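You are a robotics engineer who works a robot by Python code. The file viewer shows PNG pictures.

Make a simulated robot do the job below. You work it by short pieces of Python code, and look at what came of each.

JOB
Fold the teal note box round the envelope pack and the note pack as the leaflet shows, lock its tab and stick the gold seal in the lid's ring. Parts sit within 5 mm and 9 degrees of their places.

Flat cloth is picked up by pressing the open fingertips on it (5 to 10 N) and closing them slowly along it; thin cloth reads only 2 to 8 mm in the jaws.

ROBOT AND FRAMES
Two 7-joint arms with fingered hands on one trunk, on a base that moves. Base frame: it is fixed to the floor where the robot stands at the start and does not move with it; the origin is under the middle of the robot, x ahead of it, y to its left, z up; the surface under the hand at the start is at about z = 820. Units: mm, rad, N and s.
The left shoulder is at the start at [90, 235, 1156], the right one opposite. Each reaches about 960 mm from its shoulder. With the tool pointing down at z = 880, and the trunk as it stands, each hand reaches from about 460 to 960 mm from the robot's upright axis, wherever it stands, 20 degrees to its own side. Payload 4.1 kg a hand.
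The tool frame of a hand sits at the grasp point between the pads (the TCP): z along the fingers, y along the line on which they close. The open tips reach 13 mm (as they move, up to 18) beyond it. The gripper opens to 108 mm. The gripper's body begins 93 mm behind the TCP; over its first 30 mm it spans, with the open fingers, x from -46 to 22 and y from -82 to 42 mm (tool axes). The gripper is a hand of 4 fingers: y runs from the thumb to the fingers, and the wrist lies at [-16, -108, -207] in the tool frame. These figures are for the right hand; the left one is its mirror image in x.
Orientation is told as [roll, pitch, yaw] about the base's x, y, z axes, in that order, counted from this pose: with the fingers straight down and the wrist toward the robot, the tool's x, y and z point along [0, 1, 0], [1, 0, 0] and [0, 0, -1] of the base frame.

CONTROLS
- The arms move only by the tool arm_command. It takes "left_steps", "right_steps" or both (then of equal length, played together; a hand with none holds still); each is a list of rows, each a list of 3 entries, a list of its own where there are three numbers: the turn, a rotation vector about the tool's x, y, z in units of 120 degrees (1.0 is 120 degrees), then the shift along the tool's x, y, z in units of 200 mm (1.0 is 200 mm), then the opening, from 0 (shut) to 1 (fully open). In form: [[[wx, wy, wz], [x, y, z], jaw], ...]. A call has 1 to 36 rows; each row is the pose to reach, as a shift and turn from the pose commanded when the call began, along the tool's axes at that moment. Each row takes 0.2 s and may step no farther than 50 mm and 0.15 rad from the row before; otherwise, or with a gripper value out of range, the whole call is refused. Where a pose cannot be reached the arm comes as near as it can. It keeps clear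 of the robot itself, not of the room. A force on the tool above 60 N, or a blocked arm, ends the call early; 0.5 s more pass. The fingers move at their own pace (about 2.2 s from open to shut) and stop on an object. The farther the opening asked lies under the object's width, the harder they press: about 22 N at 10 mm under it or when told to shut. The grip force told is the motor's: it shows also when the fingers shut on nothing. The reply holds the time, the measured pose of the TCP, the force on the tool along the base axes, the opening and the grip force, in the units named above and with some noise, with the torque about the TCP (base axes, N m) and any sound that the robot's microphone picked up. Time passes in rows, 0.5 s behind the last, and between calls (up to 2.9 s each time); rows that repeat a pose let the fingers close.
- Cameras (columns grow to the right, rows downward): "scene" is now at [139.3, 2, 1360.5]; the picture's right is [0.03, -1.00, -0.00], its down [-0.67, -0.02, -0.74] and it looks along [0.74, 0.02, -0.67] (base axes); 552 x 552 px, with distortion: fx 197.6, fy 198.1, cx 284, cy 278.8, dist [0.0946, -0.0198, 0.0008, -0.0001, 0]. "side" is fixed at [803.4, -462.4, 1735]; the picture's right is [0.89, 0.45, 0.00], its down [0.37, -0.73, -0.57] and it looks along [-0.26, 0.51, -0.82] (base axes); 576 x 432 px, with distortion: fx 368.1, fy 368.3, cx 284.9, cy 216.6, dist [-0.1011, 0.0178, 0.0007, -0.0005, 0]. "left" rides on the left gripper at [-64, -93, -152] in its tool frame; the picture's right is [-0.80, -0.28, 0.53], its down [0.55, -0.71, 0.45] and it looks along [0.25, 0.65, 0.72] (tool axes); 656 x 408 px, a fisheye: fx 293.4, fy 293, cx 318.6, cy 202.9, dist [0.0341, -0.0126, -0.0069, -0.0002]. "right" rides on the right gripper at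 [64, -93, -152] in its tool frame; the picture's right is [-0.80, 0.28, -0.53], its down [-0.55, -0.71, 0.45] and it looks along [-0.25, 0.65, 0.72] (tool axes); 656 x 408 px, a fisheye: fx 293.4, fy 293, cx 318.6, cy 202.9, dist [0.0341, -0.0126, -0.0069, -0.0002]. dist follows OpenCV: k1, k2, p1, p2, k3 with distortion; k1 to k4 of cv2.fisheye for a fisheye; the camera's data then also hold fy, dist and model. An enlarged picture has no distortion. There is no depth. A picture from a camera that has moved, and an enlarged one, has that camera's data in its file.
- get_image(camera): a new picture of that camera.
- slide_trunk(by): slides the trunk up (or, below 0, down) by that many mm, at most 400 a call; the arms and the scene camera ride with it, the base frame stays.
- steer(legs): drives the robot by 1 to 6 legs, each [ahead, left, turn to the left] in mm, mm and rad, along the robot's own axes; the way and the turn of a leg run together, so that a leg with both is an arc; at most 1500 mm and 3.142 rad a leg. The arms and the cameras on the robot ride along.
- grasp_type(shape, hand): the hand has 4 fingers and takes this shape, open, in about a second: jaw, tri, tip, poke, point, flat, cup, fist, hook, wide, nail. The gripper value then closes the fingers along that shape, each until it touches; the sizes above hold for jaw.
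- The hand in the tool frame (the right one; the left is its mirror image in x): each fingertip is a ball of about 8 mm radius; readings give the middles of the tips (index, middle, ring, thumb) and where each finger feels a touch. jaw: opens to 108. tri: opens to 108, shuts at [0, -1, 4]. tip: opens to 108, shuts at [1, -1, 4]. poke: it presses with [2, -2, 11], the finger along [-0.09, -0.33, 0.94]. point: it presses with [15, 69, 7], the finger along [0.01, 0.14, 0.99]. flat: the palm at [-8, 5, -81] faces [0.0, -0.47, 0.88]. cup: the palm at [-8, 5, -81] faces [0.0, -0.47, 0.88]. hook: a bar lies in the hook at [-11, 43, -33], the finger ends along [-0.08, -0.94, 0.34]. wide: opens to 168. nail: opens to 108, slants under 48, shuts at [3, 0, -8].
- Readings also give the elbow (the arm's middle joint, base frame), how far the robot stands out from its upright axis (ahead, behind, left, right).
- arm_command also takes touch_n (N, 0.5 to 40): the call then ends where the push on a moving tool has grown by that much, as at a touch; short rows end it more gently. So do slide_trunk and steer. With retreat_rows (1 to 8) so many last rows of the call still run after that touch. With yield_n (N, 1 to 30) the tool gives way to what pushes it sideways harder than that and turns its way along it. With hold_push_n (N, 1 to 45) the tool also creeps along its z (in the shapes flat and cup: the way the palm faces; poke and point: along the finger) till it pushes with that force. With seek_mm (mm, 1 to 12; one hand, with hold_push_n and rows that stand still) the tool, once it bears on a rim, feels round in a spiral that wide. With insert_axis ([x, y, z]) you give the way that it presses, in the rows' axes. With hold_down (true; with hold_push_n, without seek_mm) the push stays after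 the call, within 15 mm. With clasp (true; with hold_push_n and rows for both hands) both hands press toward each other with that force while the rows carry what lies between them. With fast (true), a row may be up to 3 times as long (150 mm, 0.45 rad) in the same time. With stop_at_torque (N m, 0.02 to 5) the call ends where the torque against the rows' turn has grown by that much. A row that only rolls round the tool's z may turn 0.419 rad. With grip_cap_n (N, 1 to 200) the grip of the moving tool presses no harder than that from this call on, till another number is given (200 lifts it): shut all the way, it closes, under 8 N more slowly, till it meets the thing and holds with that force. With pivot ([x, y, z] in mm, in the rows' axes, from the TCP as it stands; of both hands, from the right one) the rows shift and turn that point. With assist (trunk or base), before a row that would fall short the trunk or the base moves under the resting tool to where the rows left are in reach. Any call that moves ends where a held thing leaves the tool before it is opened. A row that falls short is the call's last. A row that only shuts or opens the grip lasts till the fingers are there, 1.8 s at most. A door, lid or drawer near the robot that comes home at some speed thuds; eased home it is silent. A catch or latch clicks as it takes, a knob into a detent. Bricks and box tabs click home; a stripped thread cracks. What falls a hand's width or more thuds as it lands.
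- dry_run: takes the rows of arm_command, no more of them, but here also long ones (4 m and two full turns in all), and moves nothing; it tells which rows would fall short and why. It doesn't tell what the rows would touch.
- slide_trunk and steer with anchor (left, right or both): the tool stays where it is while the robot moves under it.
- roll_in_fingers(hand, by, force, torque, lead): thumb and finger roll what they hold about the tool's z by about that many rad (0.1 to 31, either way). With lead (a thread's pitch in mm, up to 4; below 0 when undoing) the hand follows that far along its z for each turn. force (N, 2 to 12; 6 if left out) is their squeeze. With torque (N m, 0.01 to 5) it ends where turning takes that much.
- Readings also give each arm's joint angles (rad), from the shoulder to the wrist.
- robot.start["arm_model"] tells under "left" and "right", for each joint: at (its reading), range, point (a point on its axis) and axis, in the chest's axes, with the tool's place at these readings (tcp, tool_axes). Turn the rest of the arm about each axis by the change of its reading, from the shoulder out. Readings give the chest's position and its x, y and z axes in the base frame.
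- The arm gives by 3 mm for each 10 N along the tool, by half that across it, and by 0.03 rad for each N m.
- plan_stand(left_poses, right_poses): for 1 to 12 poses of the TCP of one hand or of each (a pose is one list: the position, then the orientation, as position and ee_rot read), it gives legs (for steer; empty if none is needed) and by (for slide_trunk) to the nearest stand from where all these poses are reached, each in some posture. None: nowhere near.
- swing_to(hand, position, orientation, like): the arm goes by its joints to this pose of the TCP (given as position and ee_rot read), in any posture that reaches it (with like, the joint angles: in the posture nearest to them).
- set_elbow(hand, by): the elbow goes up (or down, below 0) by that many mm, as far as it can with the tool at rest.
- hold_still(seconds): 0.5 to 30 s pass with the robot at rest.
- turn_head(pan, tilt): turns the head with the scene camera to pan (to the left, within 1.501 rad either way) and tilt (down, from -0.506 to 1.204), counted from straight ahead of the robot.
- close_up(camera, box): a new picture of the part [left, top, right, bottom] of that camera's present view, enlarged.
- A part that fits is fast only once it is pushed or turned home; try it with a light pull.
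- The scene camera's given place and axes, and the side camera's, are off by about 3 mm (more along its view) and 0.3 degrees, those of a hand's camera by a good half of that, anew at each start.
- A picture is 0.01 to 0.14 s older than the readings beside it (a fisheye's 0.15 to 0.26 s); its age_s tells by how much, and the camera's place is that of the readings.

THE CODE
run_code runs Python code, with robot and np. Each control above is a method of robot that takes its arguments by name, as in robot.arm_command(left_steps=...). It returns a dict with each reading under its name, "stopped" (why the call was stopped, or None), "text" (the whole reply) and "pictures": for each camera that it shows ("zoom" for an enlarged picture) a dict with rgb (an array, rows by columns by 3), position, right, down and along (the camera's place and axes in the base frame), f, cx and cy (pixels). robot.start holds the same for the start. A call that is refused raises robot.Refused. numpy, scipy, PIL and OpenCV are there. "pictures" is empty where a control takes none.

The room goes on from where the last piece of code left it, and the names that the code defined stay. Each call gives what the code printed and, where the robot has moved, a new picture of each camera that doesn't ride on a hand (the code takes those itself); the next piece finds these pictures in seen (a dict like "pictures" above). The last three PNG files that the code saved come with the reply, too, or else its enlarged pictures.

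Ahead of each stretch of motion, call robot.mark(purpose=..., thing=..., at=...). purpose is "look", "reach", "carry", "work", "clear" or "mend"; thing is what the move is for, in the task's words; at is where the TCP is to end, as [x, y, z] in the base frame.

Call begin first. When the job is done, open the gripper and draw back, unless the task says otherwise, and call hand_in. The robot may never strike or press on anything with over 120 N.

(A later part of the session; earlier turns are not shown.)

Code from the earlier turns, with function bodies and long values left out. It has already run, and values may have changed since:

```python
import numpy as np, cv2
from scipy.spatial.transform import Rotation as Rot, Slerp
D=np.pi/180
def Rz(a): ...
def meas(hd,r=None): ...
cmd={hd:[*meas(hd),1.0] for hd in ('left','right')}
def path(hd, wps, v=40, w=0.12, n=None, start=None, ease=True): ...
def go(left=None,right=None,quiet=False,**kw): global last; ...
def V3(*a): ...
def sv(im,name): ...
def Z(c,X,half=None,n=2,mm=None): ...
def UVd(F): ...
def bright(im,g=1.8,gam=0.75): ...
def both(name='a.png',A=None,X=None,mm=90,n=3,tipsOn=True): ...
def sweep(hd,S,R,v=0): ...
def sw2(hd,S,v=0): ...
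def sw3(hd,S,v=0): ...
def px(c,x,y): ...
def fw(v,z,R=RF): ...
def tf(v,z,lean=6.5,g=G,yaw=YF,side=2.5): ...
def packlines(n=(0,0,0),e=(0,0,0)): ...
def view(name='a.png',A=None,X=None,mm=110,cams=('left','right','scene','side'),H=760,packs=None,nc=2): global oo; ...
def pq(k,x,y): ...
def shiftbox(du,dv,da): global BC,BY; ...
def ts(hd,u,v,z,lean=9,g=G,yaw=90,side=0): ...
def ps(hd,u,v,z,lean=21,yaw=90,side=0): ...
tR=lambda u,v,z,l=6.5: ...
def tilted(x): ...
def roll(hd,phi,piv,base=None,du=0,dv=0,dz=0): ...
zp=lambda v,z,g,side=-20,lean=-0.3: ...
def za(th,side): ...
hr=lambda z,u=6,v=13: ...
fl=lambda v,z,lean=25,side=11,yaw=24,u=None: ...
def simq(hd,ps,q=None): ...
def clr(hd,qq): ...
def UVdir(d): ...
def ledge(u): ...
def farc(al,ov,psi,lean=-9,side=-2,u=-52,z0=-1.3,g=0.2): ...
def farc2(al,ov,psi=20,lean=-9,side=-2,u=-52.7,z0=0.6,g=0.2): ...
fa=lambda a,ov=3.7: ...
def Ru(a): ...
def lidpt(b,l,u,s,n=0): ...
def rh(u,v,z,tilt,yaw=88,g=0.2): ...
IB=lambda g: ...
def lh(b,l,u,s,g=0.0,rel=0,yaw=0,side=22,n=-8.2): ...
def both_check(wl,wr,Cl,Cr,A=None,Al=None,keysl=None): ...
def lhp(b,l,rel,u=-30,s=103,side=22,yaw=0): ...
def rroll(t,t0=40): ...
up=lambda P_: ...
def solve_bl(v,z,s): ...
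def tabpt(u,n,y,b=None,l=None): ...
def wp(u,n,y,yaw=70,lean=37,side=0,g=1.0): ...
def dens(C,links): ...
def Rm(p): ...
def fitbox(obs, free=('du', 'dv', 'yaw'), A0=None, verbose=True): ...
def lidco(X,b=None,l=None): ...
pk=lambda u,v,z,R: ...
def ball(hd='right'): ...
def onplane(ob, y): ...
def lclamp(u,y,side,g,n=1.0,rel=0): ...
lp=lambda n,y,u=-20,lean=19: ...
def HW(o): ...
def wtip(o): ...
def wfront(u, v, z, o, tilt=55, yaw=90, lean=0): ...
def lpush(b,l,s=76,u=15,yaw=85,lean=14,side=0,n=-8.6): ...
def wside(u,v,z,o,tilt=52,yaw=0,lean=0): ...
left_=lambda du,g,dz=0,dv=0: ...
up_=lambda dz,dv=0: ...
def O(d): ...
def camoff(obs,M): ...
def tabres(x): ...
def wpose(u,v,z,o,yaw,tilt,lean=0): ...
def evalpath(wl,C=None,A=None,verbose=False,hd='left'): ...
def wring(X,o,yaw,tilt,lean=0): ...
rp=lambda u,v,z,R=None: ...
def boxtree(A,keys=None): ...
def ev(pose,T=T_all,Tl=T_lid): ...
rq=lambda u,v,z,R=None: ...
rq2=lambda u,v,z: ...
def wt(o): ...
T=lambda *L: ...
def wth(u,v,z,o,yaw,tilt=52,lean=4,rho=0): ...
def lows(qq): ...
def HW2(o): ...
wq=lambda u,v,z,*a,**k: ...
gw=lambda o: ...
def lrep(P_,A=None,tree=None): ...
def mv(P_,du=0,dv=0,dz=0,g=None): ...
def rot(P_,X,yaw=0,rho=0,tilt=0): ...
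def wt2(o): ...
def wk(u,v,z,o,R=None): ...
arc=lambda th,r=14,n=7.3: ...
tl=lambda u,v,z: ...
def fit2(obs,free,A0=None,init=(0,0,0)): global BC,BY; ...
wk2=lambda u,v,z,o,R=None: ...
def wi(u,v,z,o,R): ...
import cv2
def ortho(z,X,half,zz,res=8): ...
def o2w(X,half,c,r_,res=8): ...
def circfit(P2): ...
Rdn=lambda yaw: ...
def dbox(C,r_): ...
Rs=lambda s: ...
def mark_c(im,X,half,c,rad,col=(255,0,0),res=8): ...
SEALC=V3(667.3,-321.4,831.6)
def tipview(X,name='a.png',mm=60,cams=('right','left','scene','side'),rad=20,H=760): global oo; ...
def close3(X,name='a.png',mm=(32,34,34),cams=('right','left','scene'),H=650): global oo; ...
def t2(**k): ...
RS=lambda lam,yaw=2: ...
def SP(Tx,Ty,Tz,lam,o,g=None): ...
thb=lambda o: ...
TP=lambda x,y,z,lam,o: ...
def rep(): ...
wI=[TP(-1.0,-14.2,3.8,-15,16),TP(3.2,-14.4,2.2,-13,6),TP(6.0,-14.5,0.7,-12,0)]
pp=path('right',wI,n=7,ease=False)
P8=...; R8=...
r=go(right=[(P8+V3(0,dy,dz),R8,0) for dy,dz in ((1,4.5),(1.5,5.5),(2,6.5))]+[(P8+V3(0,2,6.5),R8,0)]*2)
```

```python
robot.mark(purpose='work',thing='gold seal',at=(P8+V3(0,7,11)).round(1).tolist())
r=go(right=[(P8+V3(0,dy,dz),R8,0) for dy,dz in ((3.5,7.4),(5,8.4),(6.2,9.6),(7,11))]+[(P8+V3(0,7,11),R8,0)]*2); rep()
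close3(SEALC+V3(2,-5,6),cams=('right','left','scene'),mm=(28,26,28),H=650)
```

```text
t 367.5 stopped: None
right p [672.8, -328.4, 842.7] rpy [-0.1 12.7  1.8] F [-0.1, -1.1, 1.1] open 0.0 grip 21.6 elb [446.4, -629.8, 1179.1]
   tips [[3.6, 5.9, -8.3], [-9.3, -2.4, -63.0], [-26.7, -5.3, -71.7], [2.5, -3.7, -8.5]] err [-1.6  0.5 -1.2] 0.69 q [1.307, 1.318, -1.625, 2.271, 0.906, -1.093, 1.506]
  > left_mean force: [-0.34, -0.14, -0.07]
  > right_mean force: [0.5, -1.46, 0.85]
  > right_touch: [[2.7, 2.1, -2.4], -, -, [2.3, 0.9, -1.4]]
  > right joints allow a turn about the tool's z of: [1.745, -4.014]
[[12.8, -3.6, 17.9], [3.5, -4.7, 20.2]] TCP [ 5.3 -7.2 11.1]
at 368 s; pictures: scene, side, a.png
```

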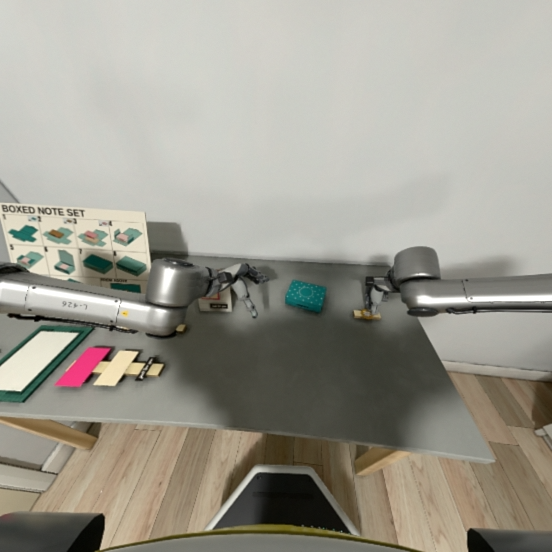

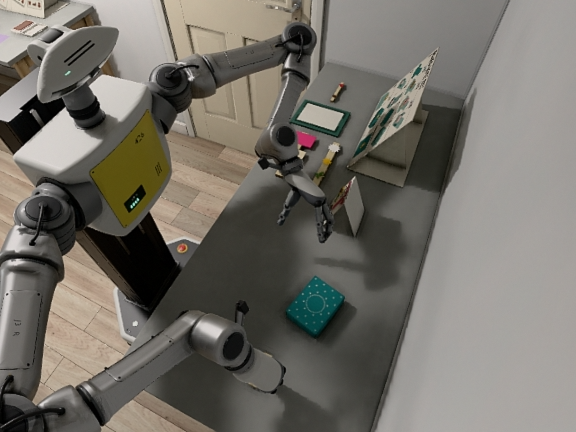

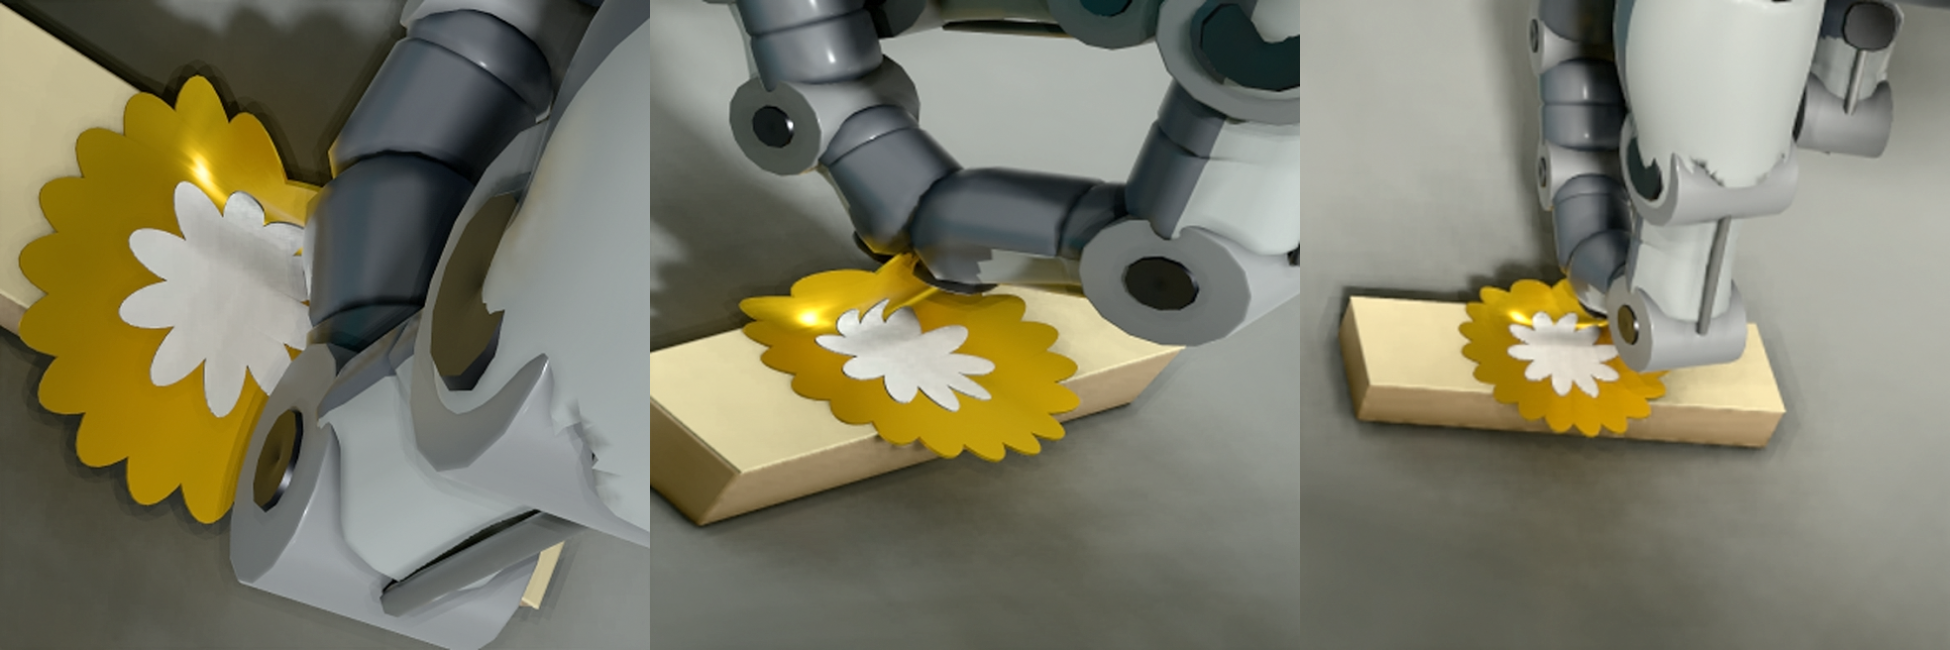

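```python
robot.mark(purpose='work',thing='gold seal',at=(P8+V3(0,7,15)).round(1).tolist())
r=go(right=[(P8+V3(0.3,7,dz),R8,0) for dz in (12.3,13.6,15)]+[(P8+V3(0.3,7,15),R8,0)]*2); rep()
close3(SEALC+V3(2,-5,6),cams=('right','left','scene'),mm=(28,26,28),H=650)
```

```text
t 369.0 stopped: None
right p [674.8, -329.7, 847.4] rpy [-0.1 12.7  1.8] F [-0.6, 0.8, -0.6] open 0.0 grip 22.8 elb [447.6, -632.2, 1183.3]
   tips [[3.7, 4.4, -6.8], [-9.3, -2.4, -63.0], [-26.7, -5.3, -71.7], [2.5, -3.7, -8.5]] err [ 0.1 -0.8 -0.5] 0.69 q [1.312, 1.323, -1.621, 2.274, 0.916, -1.096, 1.501]
  > left_mean force: [0.29, -0.24, 0.08]
  > right_mean force: [0.2, -0.11, -0.22]
  > right_touch: [[3.4, 1.0, -1.5], -, -, [3.1, 1.3, -2.6]]
  > right joints allow a turn about the tool's z of: [1.745, -4.014]
[[13.0, -4.9, 21.5], [5.5, -6.0, 24.9]] TCP [ 7.2 -8.6 15.8]
at 369 s; pictures: scene, side, a.png
```

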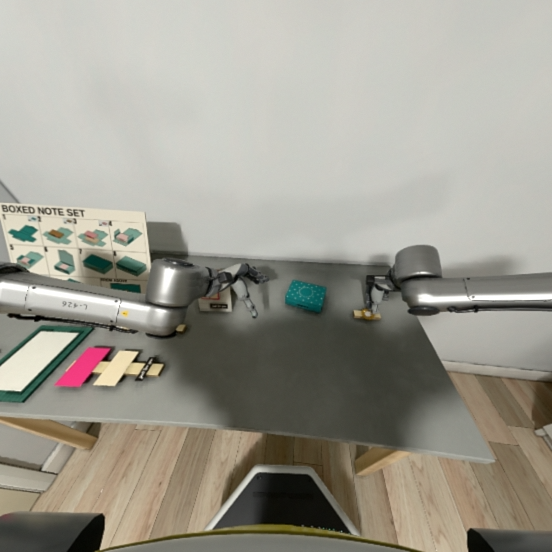

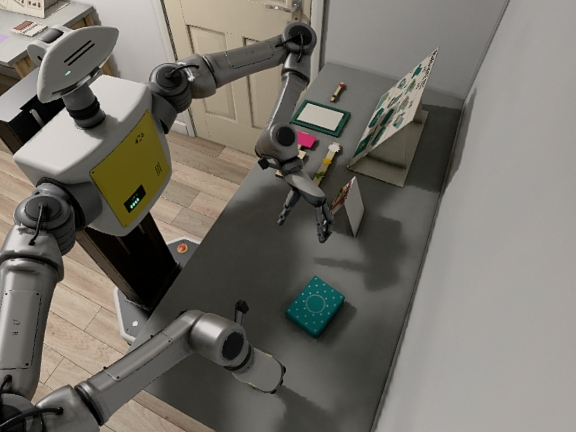

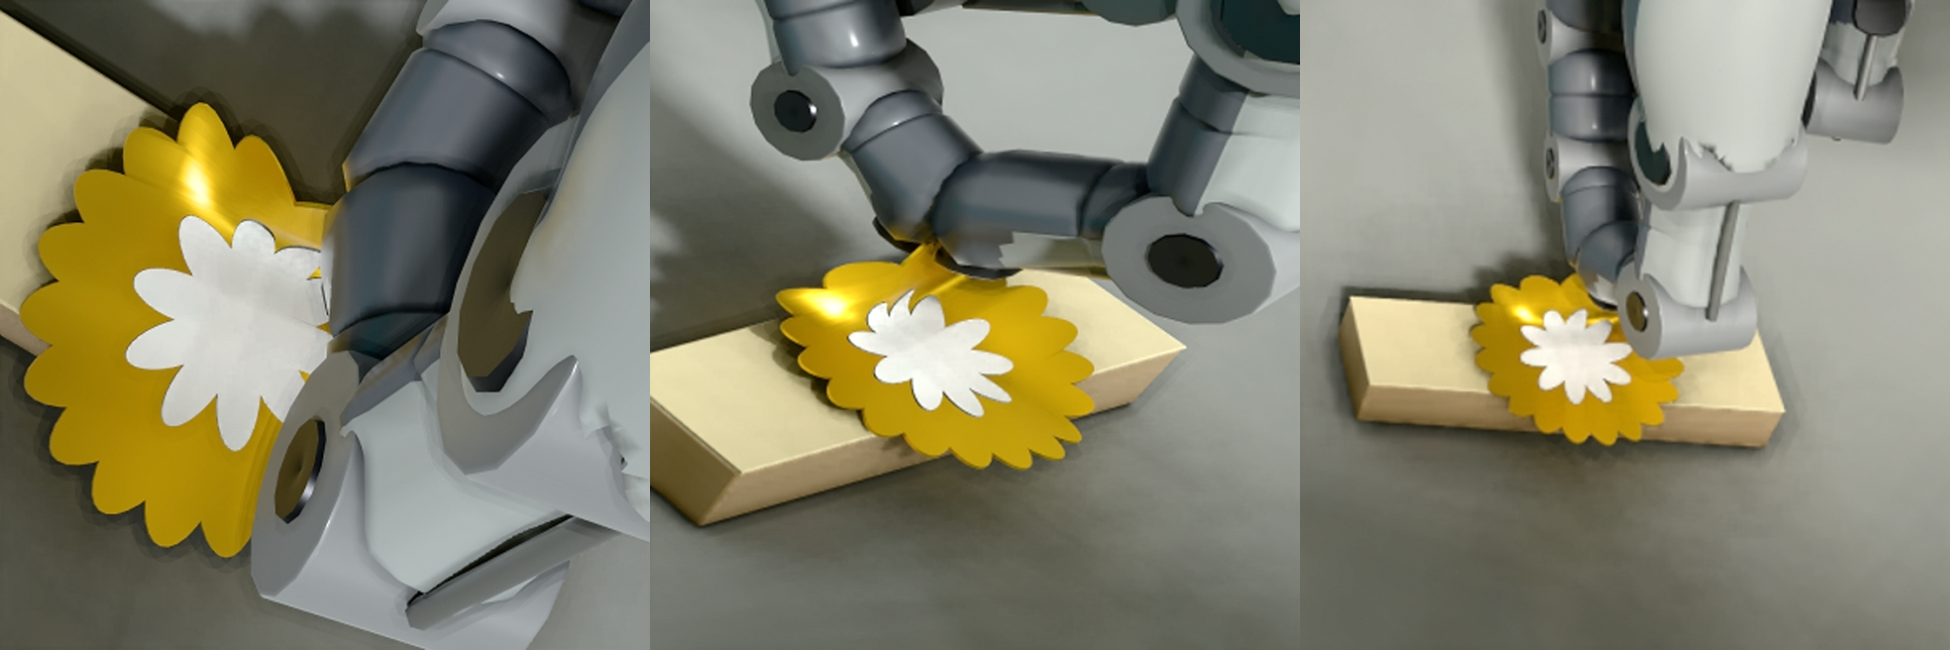

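```python
oo={}
for k,(c,mm) in zip('abc',(('right',30),('left',30),('scene',30))):
    z=Z(c,SEALC+V3(0,-2,6),n=4,mm=mm); oo[k]=z
    sv(cv2.resize(bright(z['rgb'],1.3,0.85),None,fx=2,fy=2,interpolation=cv2.INTER_CUBIC),c+'.png')
```

```text
at 369 s; pictures: right.png, left.png, scene.png
```

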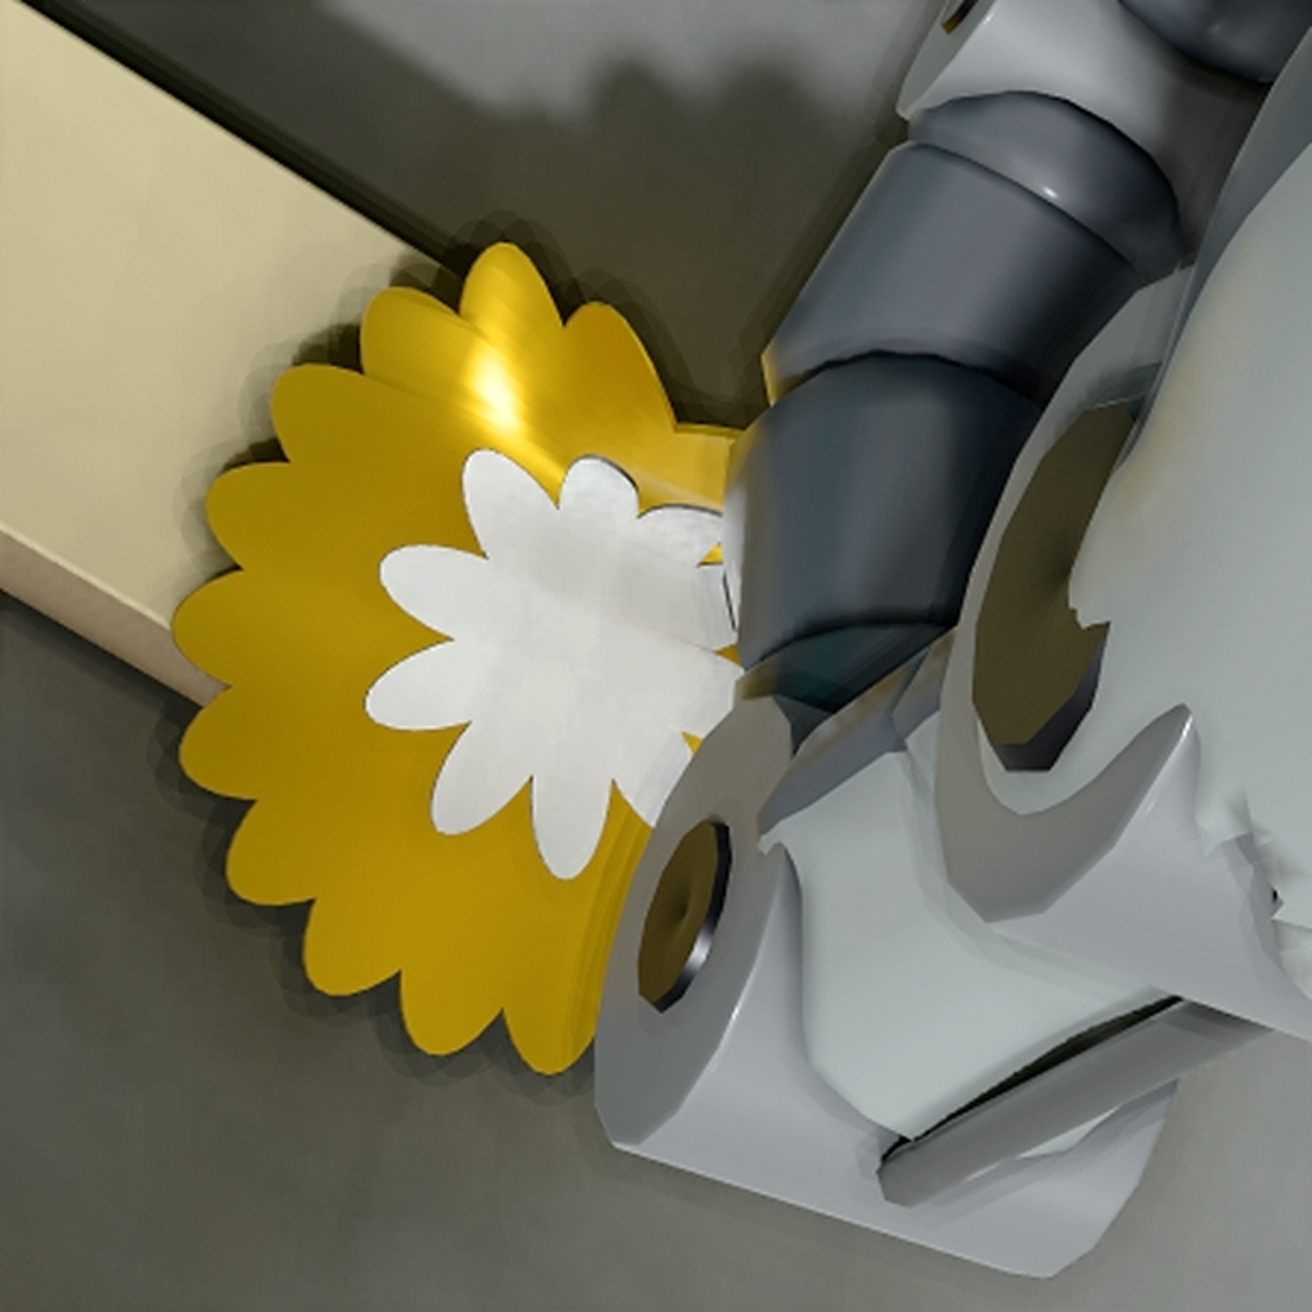

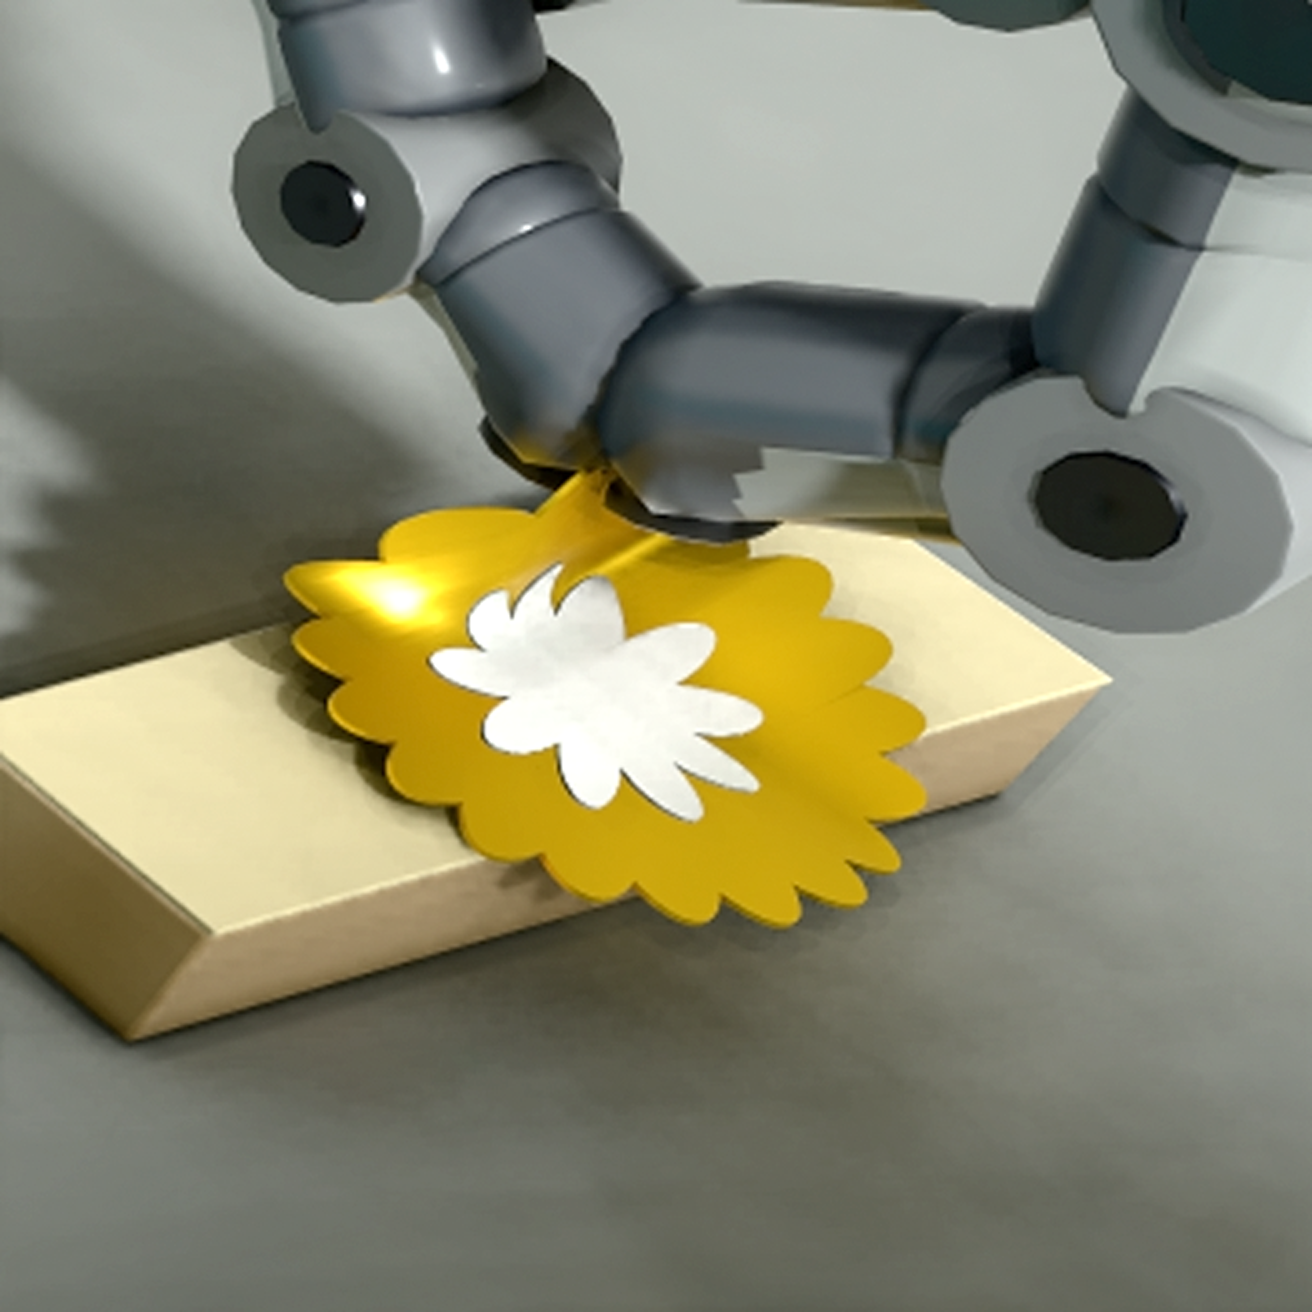

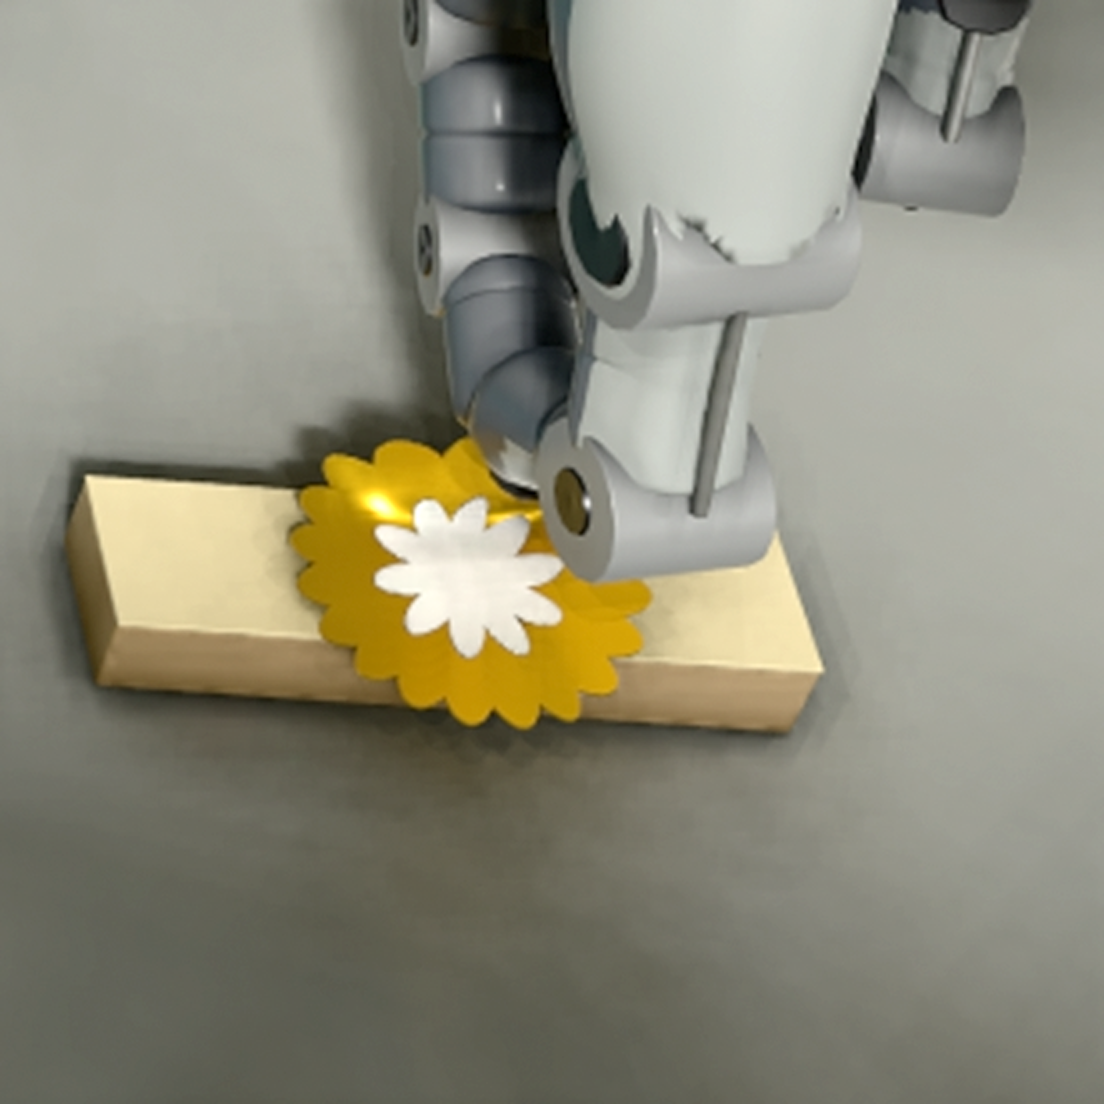

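```python
P9,R9,_=cmd['right']
CFG=(V3(5.3,-7.2,11.1),-12.5)   # TCP relative to the seal's middle when it still lay flat
W=[(P9+V3(-3,2,10),R9,0),(P9+V3(-7,6,28),R9,0),(P9+V3(-5,12,50),R9,0)]
robot.mark(purpose='carry',thing='gold seal',at=W[-1][0].round(1).tolist())
r=go(right=path('right',W,v=7)); rep()
Xh=meas('right')[0]+V3(-4,4,-18)
close3(Xh,cams=('right','left','scene'),mm=(36,36,36),H=650)
```

```text
t 371.5 stopped: None
right p [668.3, -316.2, 895.5] rpy [-0.1 12.7  1.8] F [-0.3, -0.4, 0.5] open 0.0 grip 21.5 elb [445.2, -627.9, 1208.0]
   tips [[3.7, 4.4, -6.8], [-9.3, -2.4, -63.0], [-26.7, -5.3, -71.7], [2.5, -3.7, -8.5]] err [-1.4  0.7 -2.4] 0.69 q [1.401, 1.346, -1.567, 2.323, 1.045, -1.166, 1.484]
  > right_touch: [[3.1, 1.0, -1.8], -, -, [1.9, 0.6, -1.8]]
  > right joints allow a turn about the tool's z of: [1.745, -4.189]
[[7.0, 8.9, 69.6], [-0.6, 7.7, 73.0]] TCP [ 1.2  5.2 63.9]
at 372 s; pictures: scene, side, a.png
```

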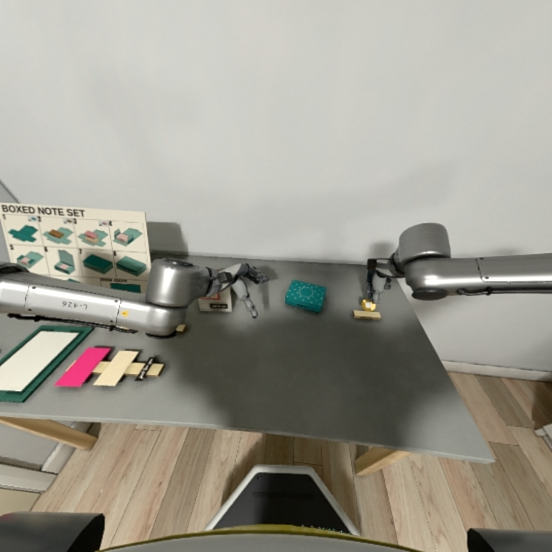

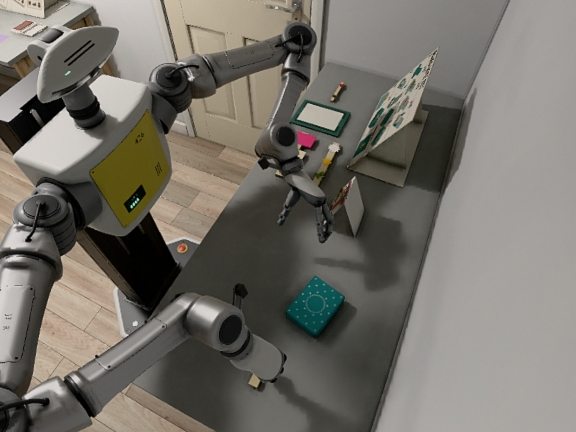

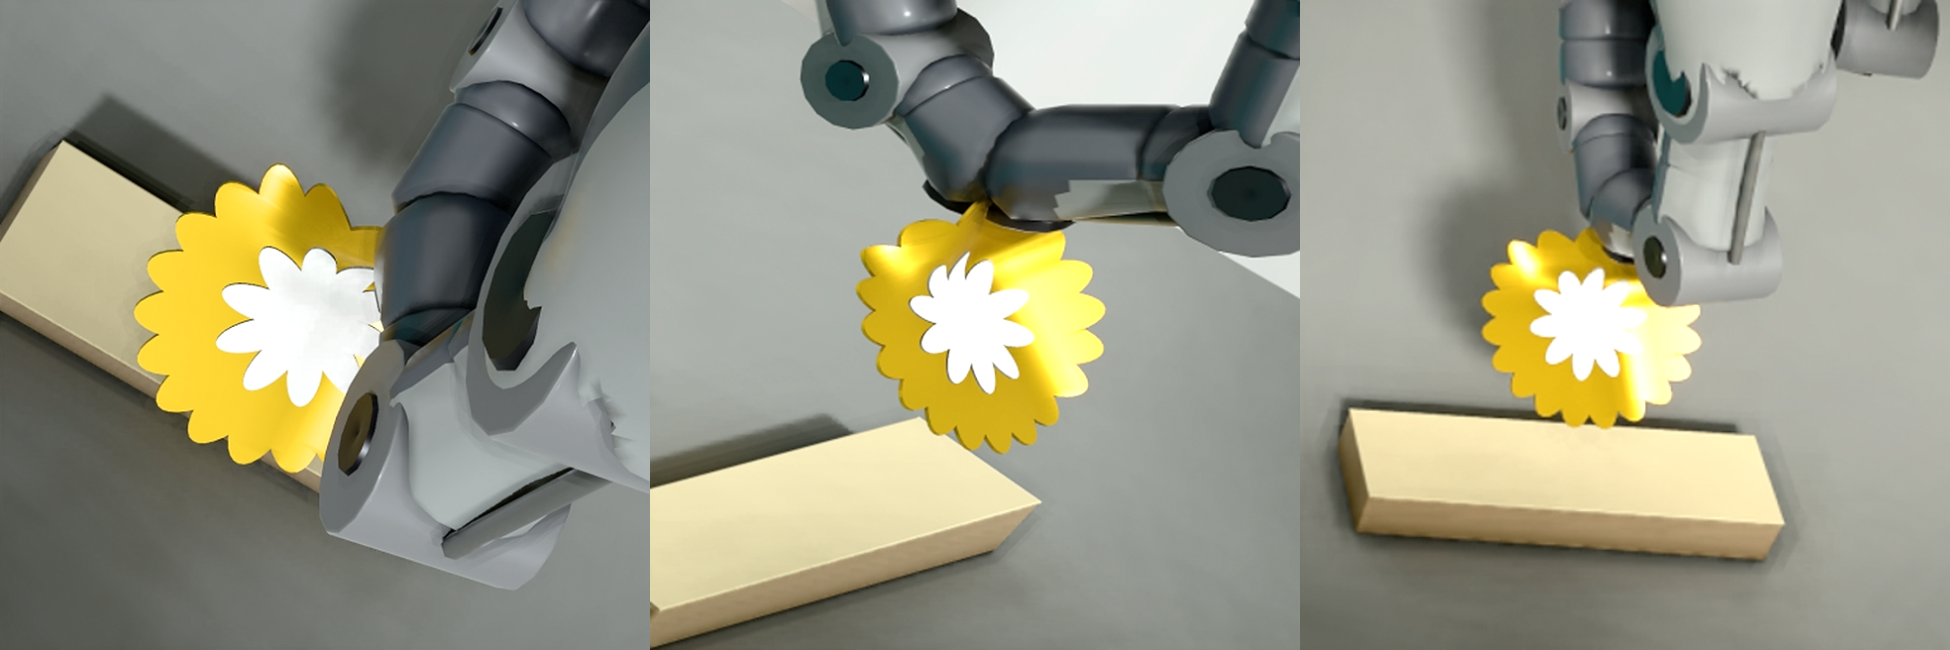

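```python
oo={}
Xh=meas('right')[0]+V3(-8,5,-14)
for k,(c,mm) in zip('abc',(('right',28),('left',28),('scene',28))):
    z=Z(c,Xh,n=4,mm=mm); oo[k]=z
    sv(cv2.resize(bright(z['rgb'],1.0,0.9),None,fx=2,fy=2,interpolation=cv2.INTER_CUBIC),c+'.png')
```

```text
at 372 s; pictures: right.png, left.png, scene.png
```

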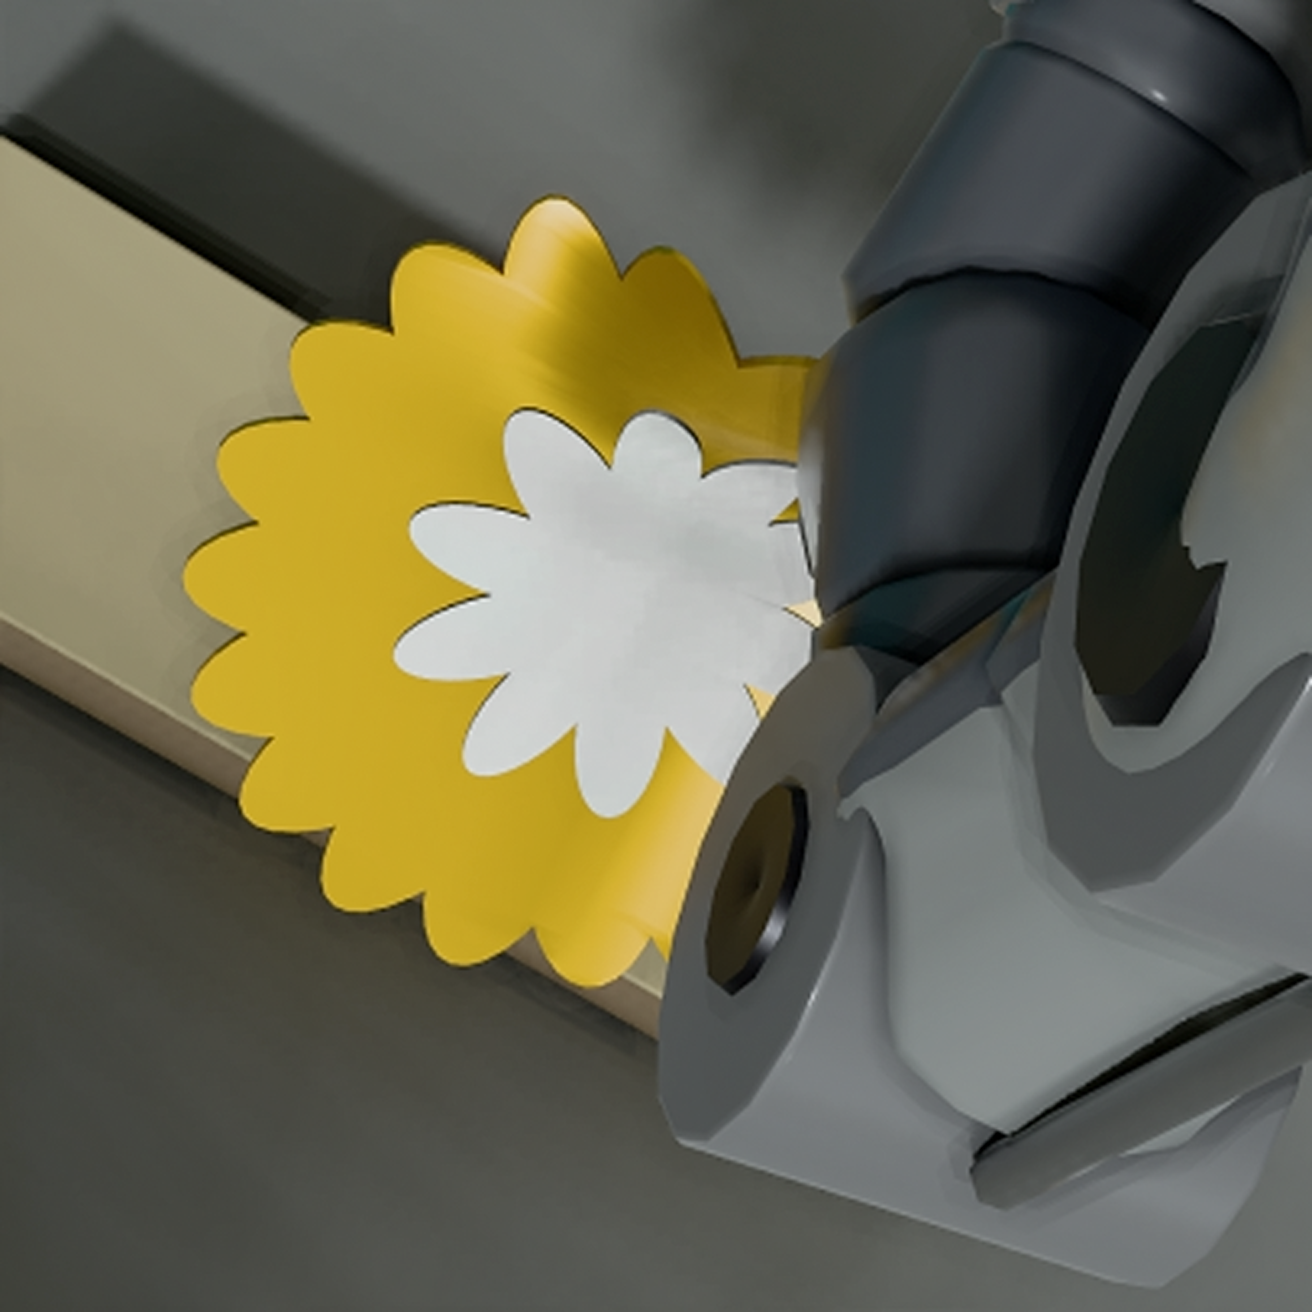

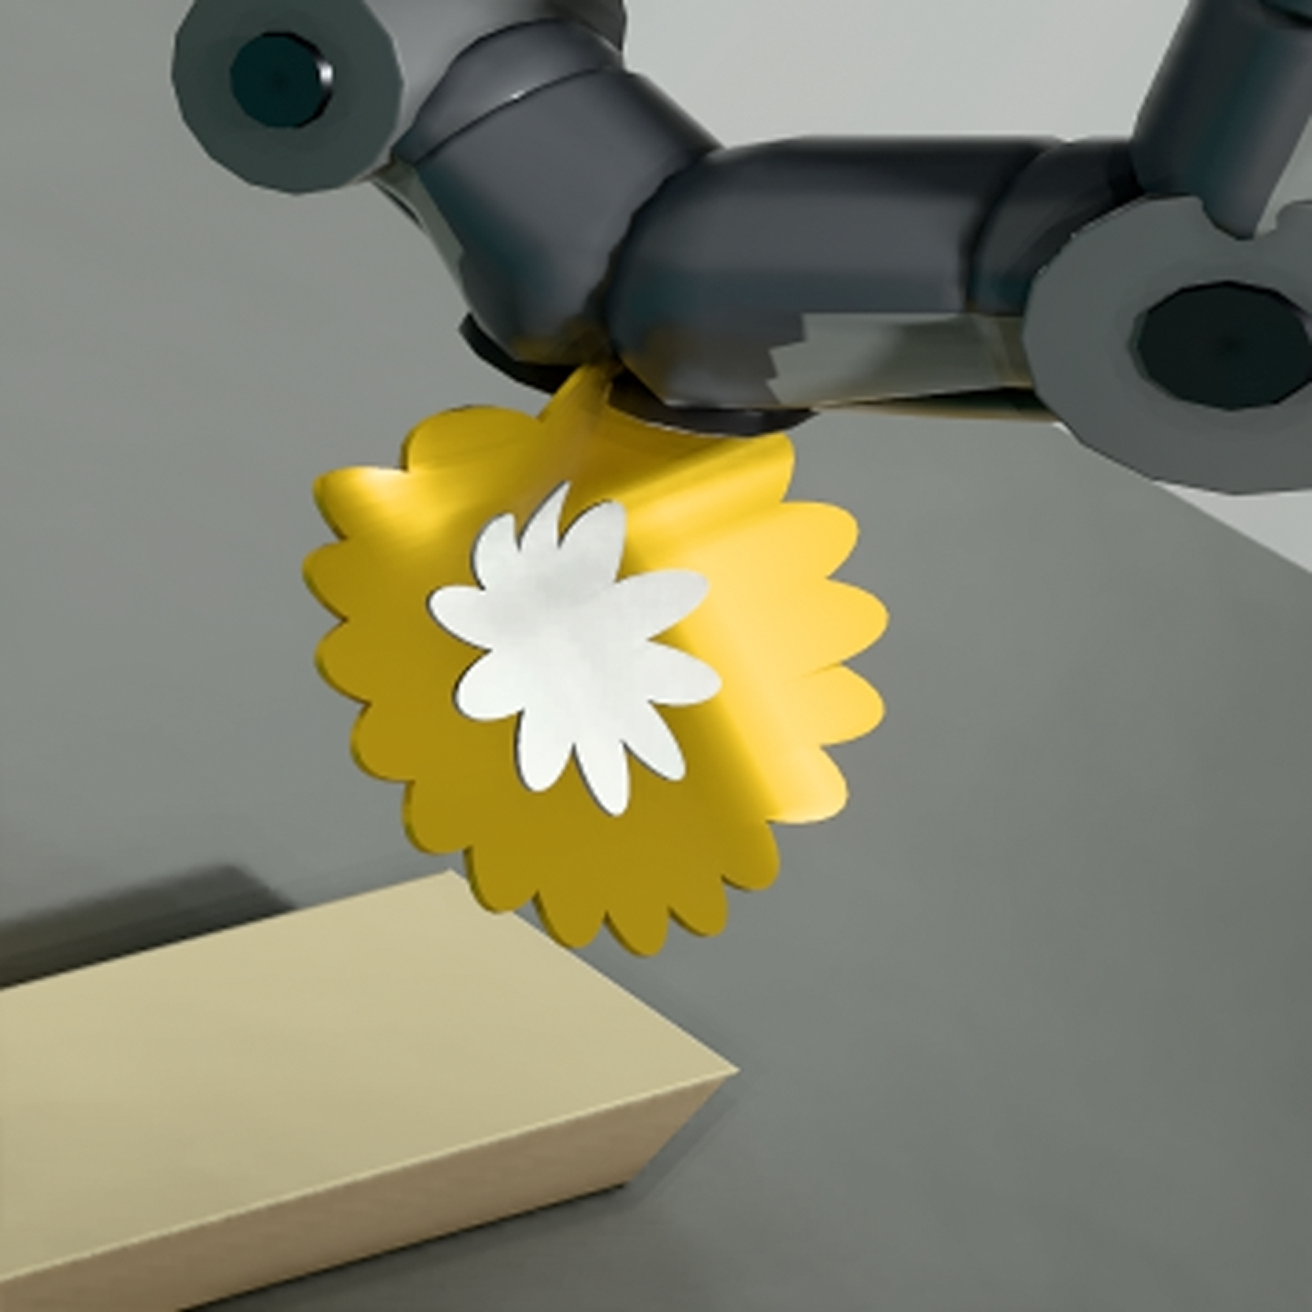

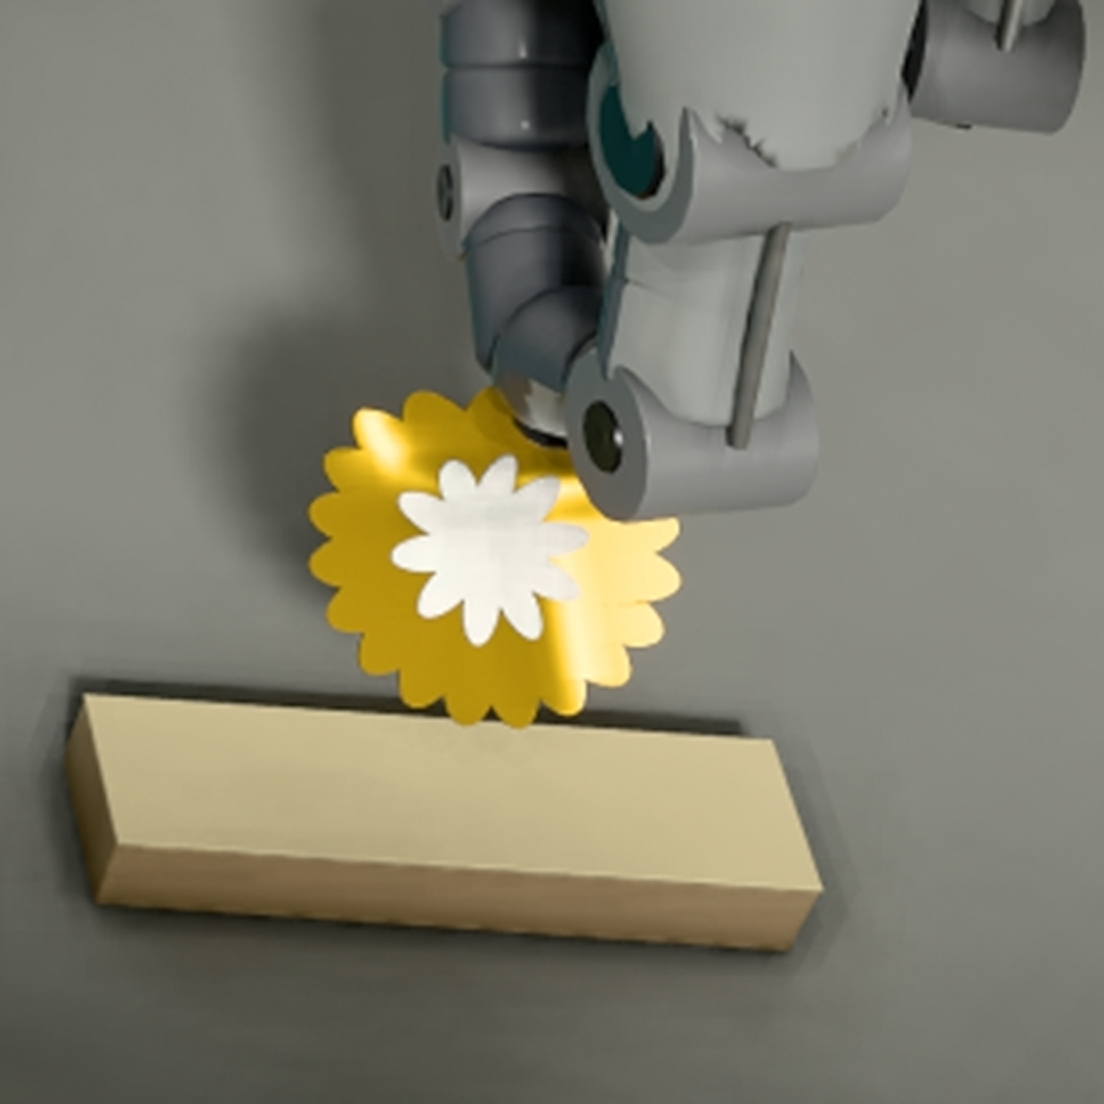

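```python
ptsH={('s',0):((222,455),(355,755),(310,565)),('s',1):((297,335),(316,662),(309,512)),('s',2):((415,246),(304,570),(326,458)),('s',3):((552,197),(318,480),(360,410)),
('s',-1):((184,578),(420,848),(327,618)),('s',-2):((192,700),(498,911),(365,670)),('s',-3):((245,815),(577,947),(412,707)),('s',-4):((340,908),(650,955),(466,726)),('s',-5):((455,964),(715,934),(519,727)),('s',-6):((592,987),(768,885),(573,713)),
('s',-7):(None,(843,810),(622,681)),('s',-8):(None,(884,712),(663,633)),('s',-9):(None,(888,618),(680,581)),('s',-10):(None,(855,520),(678,524)),
('p',0):((412,522),(457,700),(392,555)),('p',1):((518,410),(429,603),(400,498)),('p',-1):((394,655),(540,790),(420,615)),('p',-2):((475,773),(617,813),(479,645)),('p',-3):((607,817),(680,779),(537,638))}
pT,RT=meas('right'); A_=[];B_=[];HP={}
for (ty,k),v in ptsH.items():
    X,res=t2(**{a:p for a,p in zip('abc',v) if p is not None}); HP[(ty,k)]=RT.T@(X-pT)
    a_=(90-k*(18 if ty=='s' else 36))*D; nom=V3(np.cos(a_),np.sin(a_),0)*(20 if ty=='s' else 11)
    print(ty,k,((X-pT)@Rz(2)).round(1),res,nom.round(1))
    if (ty=='p') or -6<=k<=1: A_.append(nom); B_.append(HP[(ty,k)])
A_=np.array(A_);B_=np.array(B_)
Rk,rs=Rot.align_vectors(B_-B_.mean(0),A_-A_.mean(0)); RsT=Rk.as_matrix(); csT=B_.mean(0)-RsT@A_.mean(0)
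print('rms',rs/np.sqrt(len(A_)),'centre in tool',csT.round(1),'centre rel TCP',(Rz(-2)@RT@csT).round(1)); print((Rz(-2)@RT@RsT).round(2))
print('tilt',np.degrees(np.arccos((RT@RsT)[2,2])))
```

```text
s 0 [-10.3  25.4 -16.7] [1.  0.6 0.4] [ 0. 20.  0.]
s 1 [ -5.3  25.6 -13.2] [0.6 0.5 0.1] [ 6.2 19.   0. ]
s 2 [-0.4 23.6 -9.8] [0.5 0.3 0.3] [11.8 16.2  0. ]
s 3 [ 3.8 19.9 -6.5] [0.6 0.3 0.5] [16.2 11.8  0. ]
s -1 [-15.1  23.6 -20.2] [0.8 0.4 0.7] [-6.2 19.   0. ]
s -2 [-19.   19.7 -23.5] [0.5 0.3 0.3] [-11.8  16.2   0. ]
s -3 [-21.7  14.5 -25.9] [0.6 0.4 0.2] [-16.2  11.8   0. ]
s -4 [-22.7   8.3 -27.5] [0.8 0.5 0.3] [-19.    6.2   0. ]
s -5 [-22.3   2.3 -27.7] [0.9 0.5 0.5] [-20.   0.   0.]
s -6 [-20.4  -3.8 -27. ] [0.9 0.5 0.5] [-19.   -6.2   0. ]
s -7 [-18.5  -7.9 -23. ] [0.2 0.2] [-16.2 -11.8   0. ]
s -8 [-15.1 -11.9 -18.6] [0.2 0.2] [-11.8 -16.2   0. ]
s -9 [-11.3 -13.3 -14.2] [0.3 0.3] [ -6.2 -19.    0. ]
s -10 [ -6.7 -13.  -10. ] [0.1 0.1] [ -0. -20.   0.]
p 0 [ -9.   16.6 -15.6] [0.8 0.6 0.3] [ 0. 11.  0.]
p 1 [ -3.5  15.5 -12.1] [0.5 0.3 0.3] [6.5 8.9 0. ]
p -1 [-13.9  13.5 -19.5] [0.4 0.2 0.3] [-6.5  8.9  0. ]
p -2 [-15.7   7.  -21.9] [0.7 0.5 0.3] [-10.5   3.4   0. ]
p -3 [-14.5   0.5 -21.7] [0.7 0.5 0.4] [-10.5  -3.4   0. ]
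rms 0.3215134875374764 centre in tool [ 5.8 -3.4 16.6] centre rel TCP [ -6.9   5.7 -15.5]
[[ 0.77 -0.18 -0.61]
 [ 0.17  0.98 -0.07]
 [ 0.61 -0.06  0.79]]
tilt 37.659808507220404
at 372 s; pictures: none, as the robot has not moved
```

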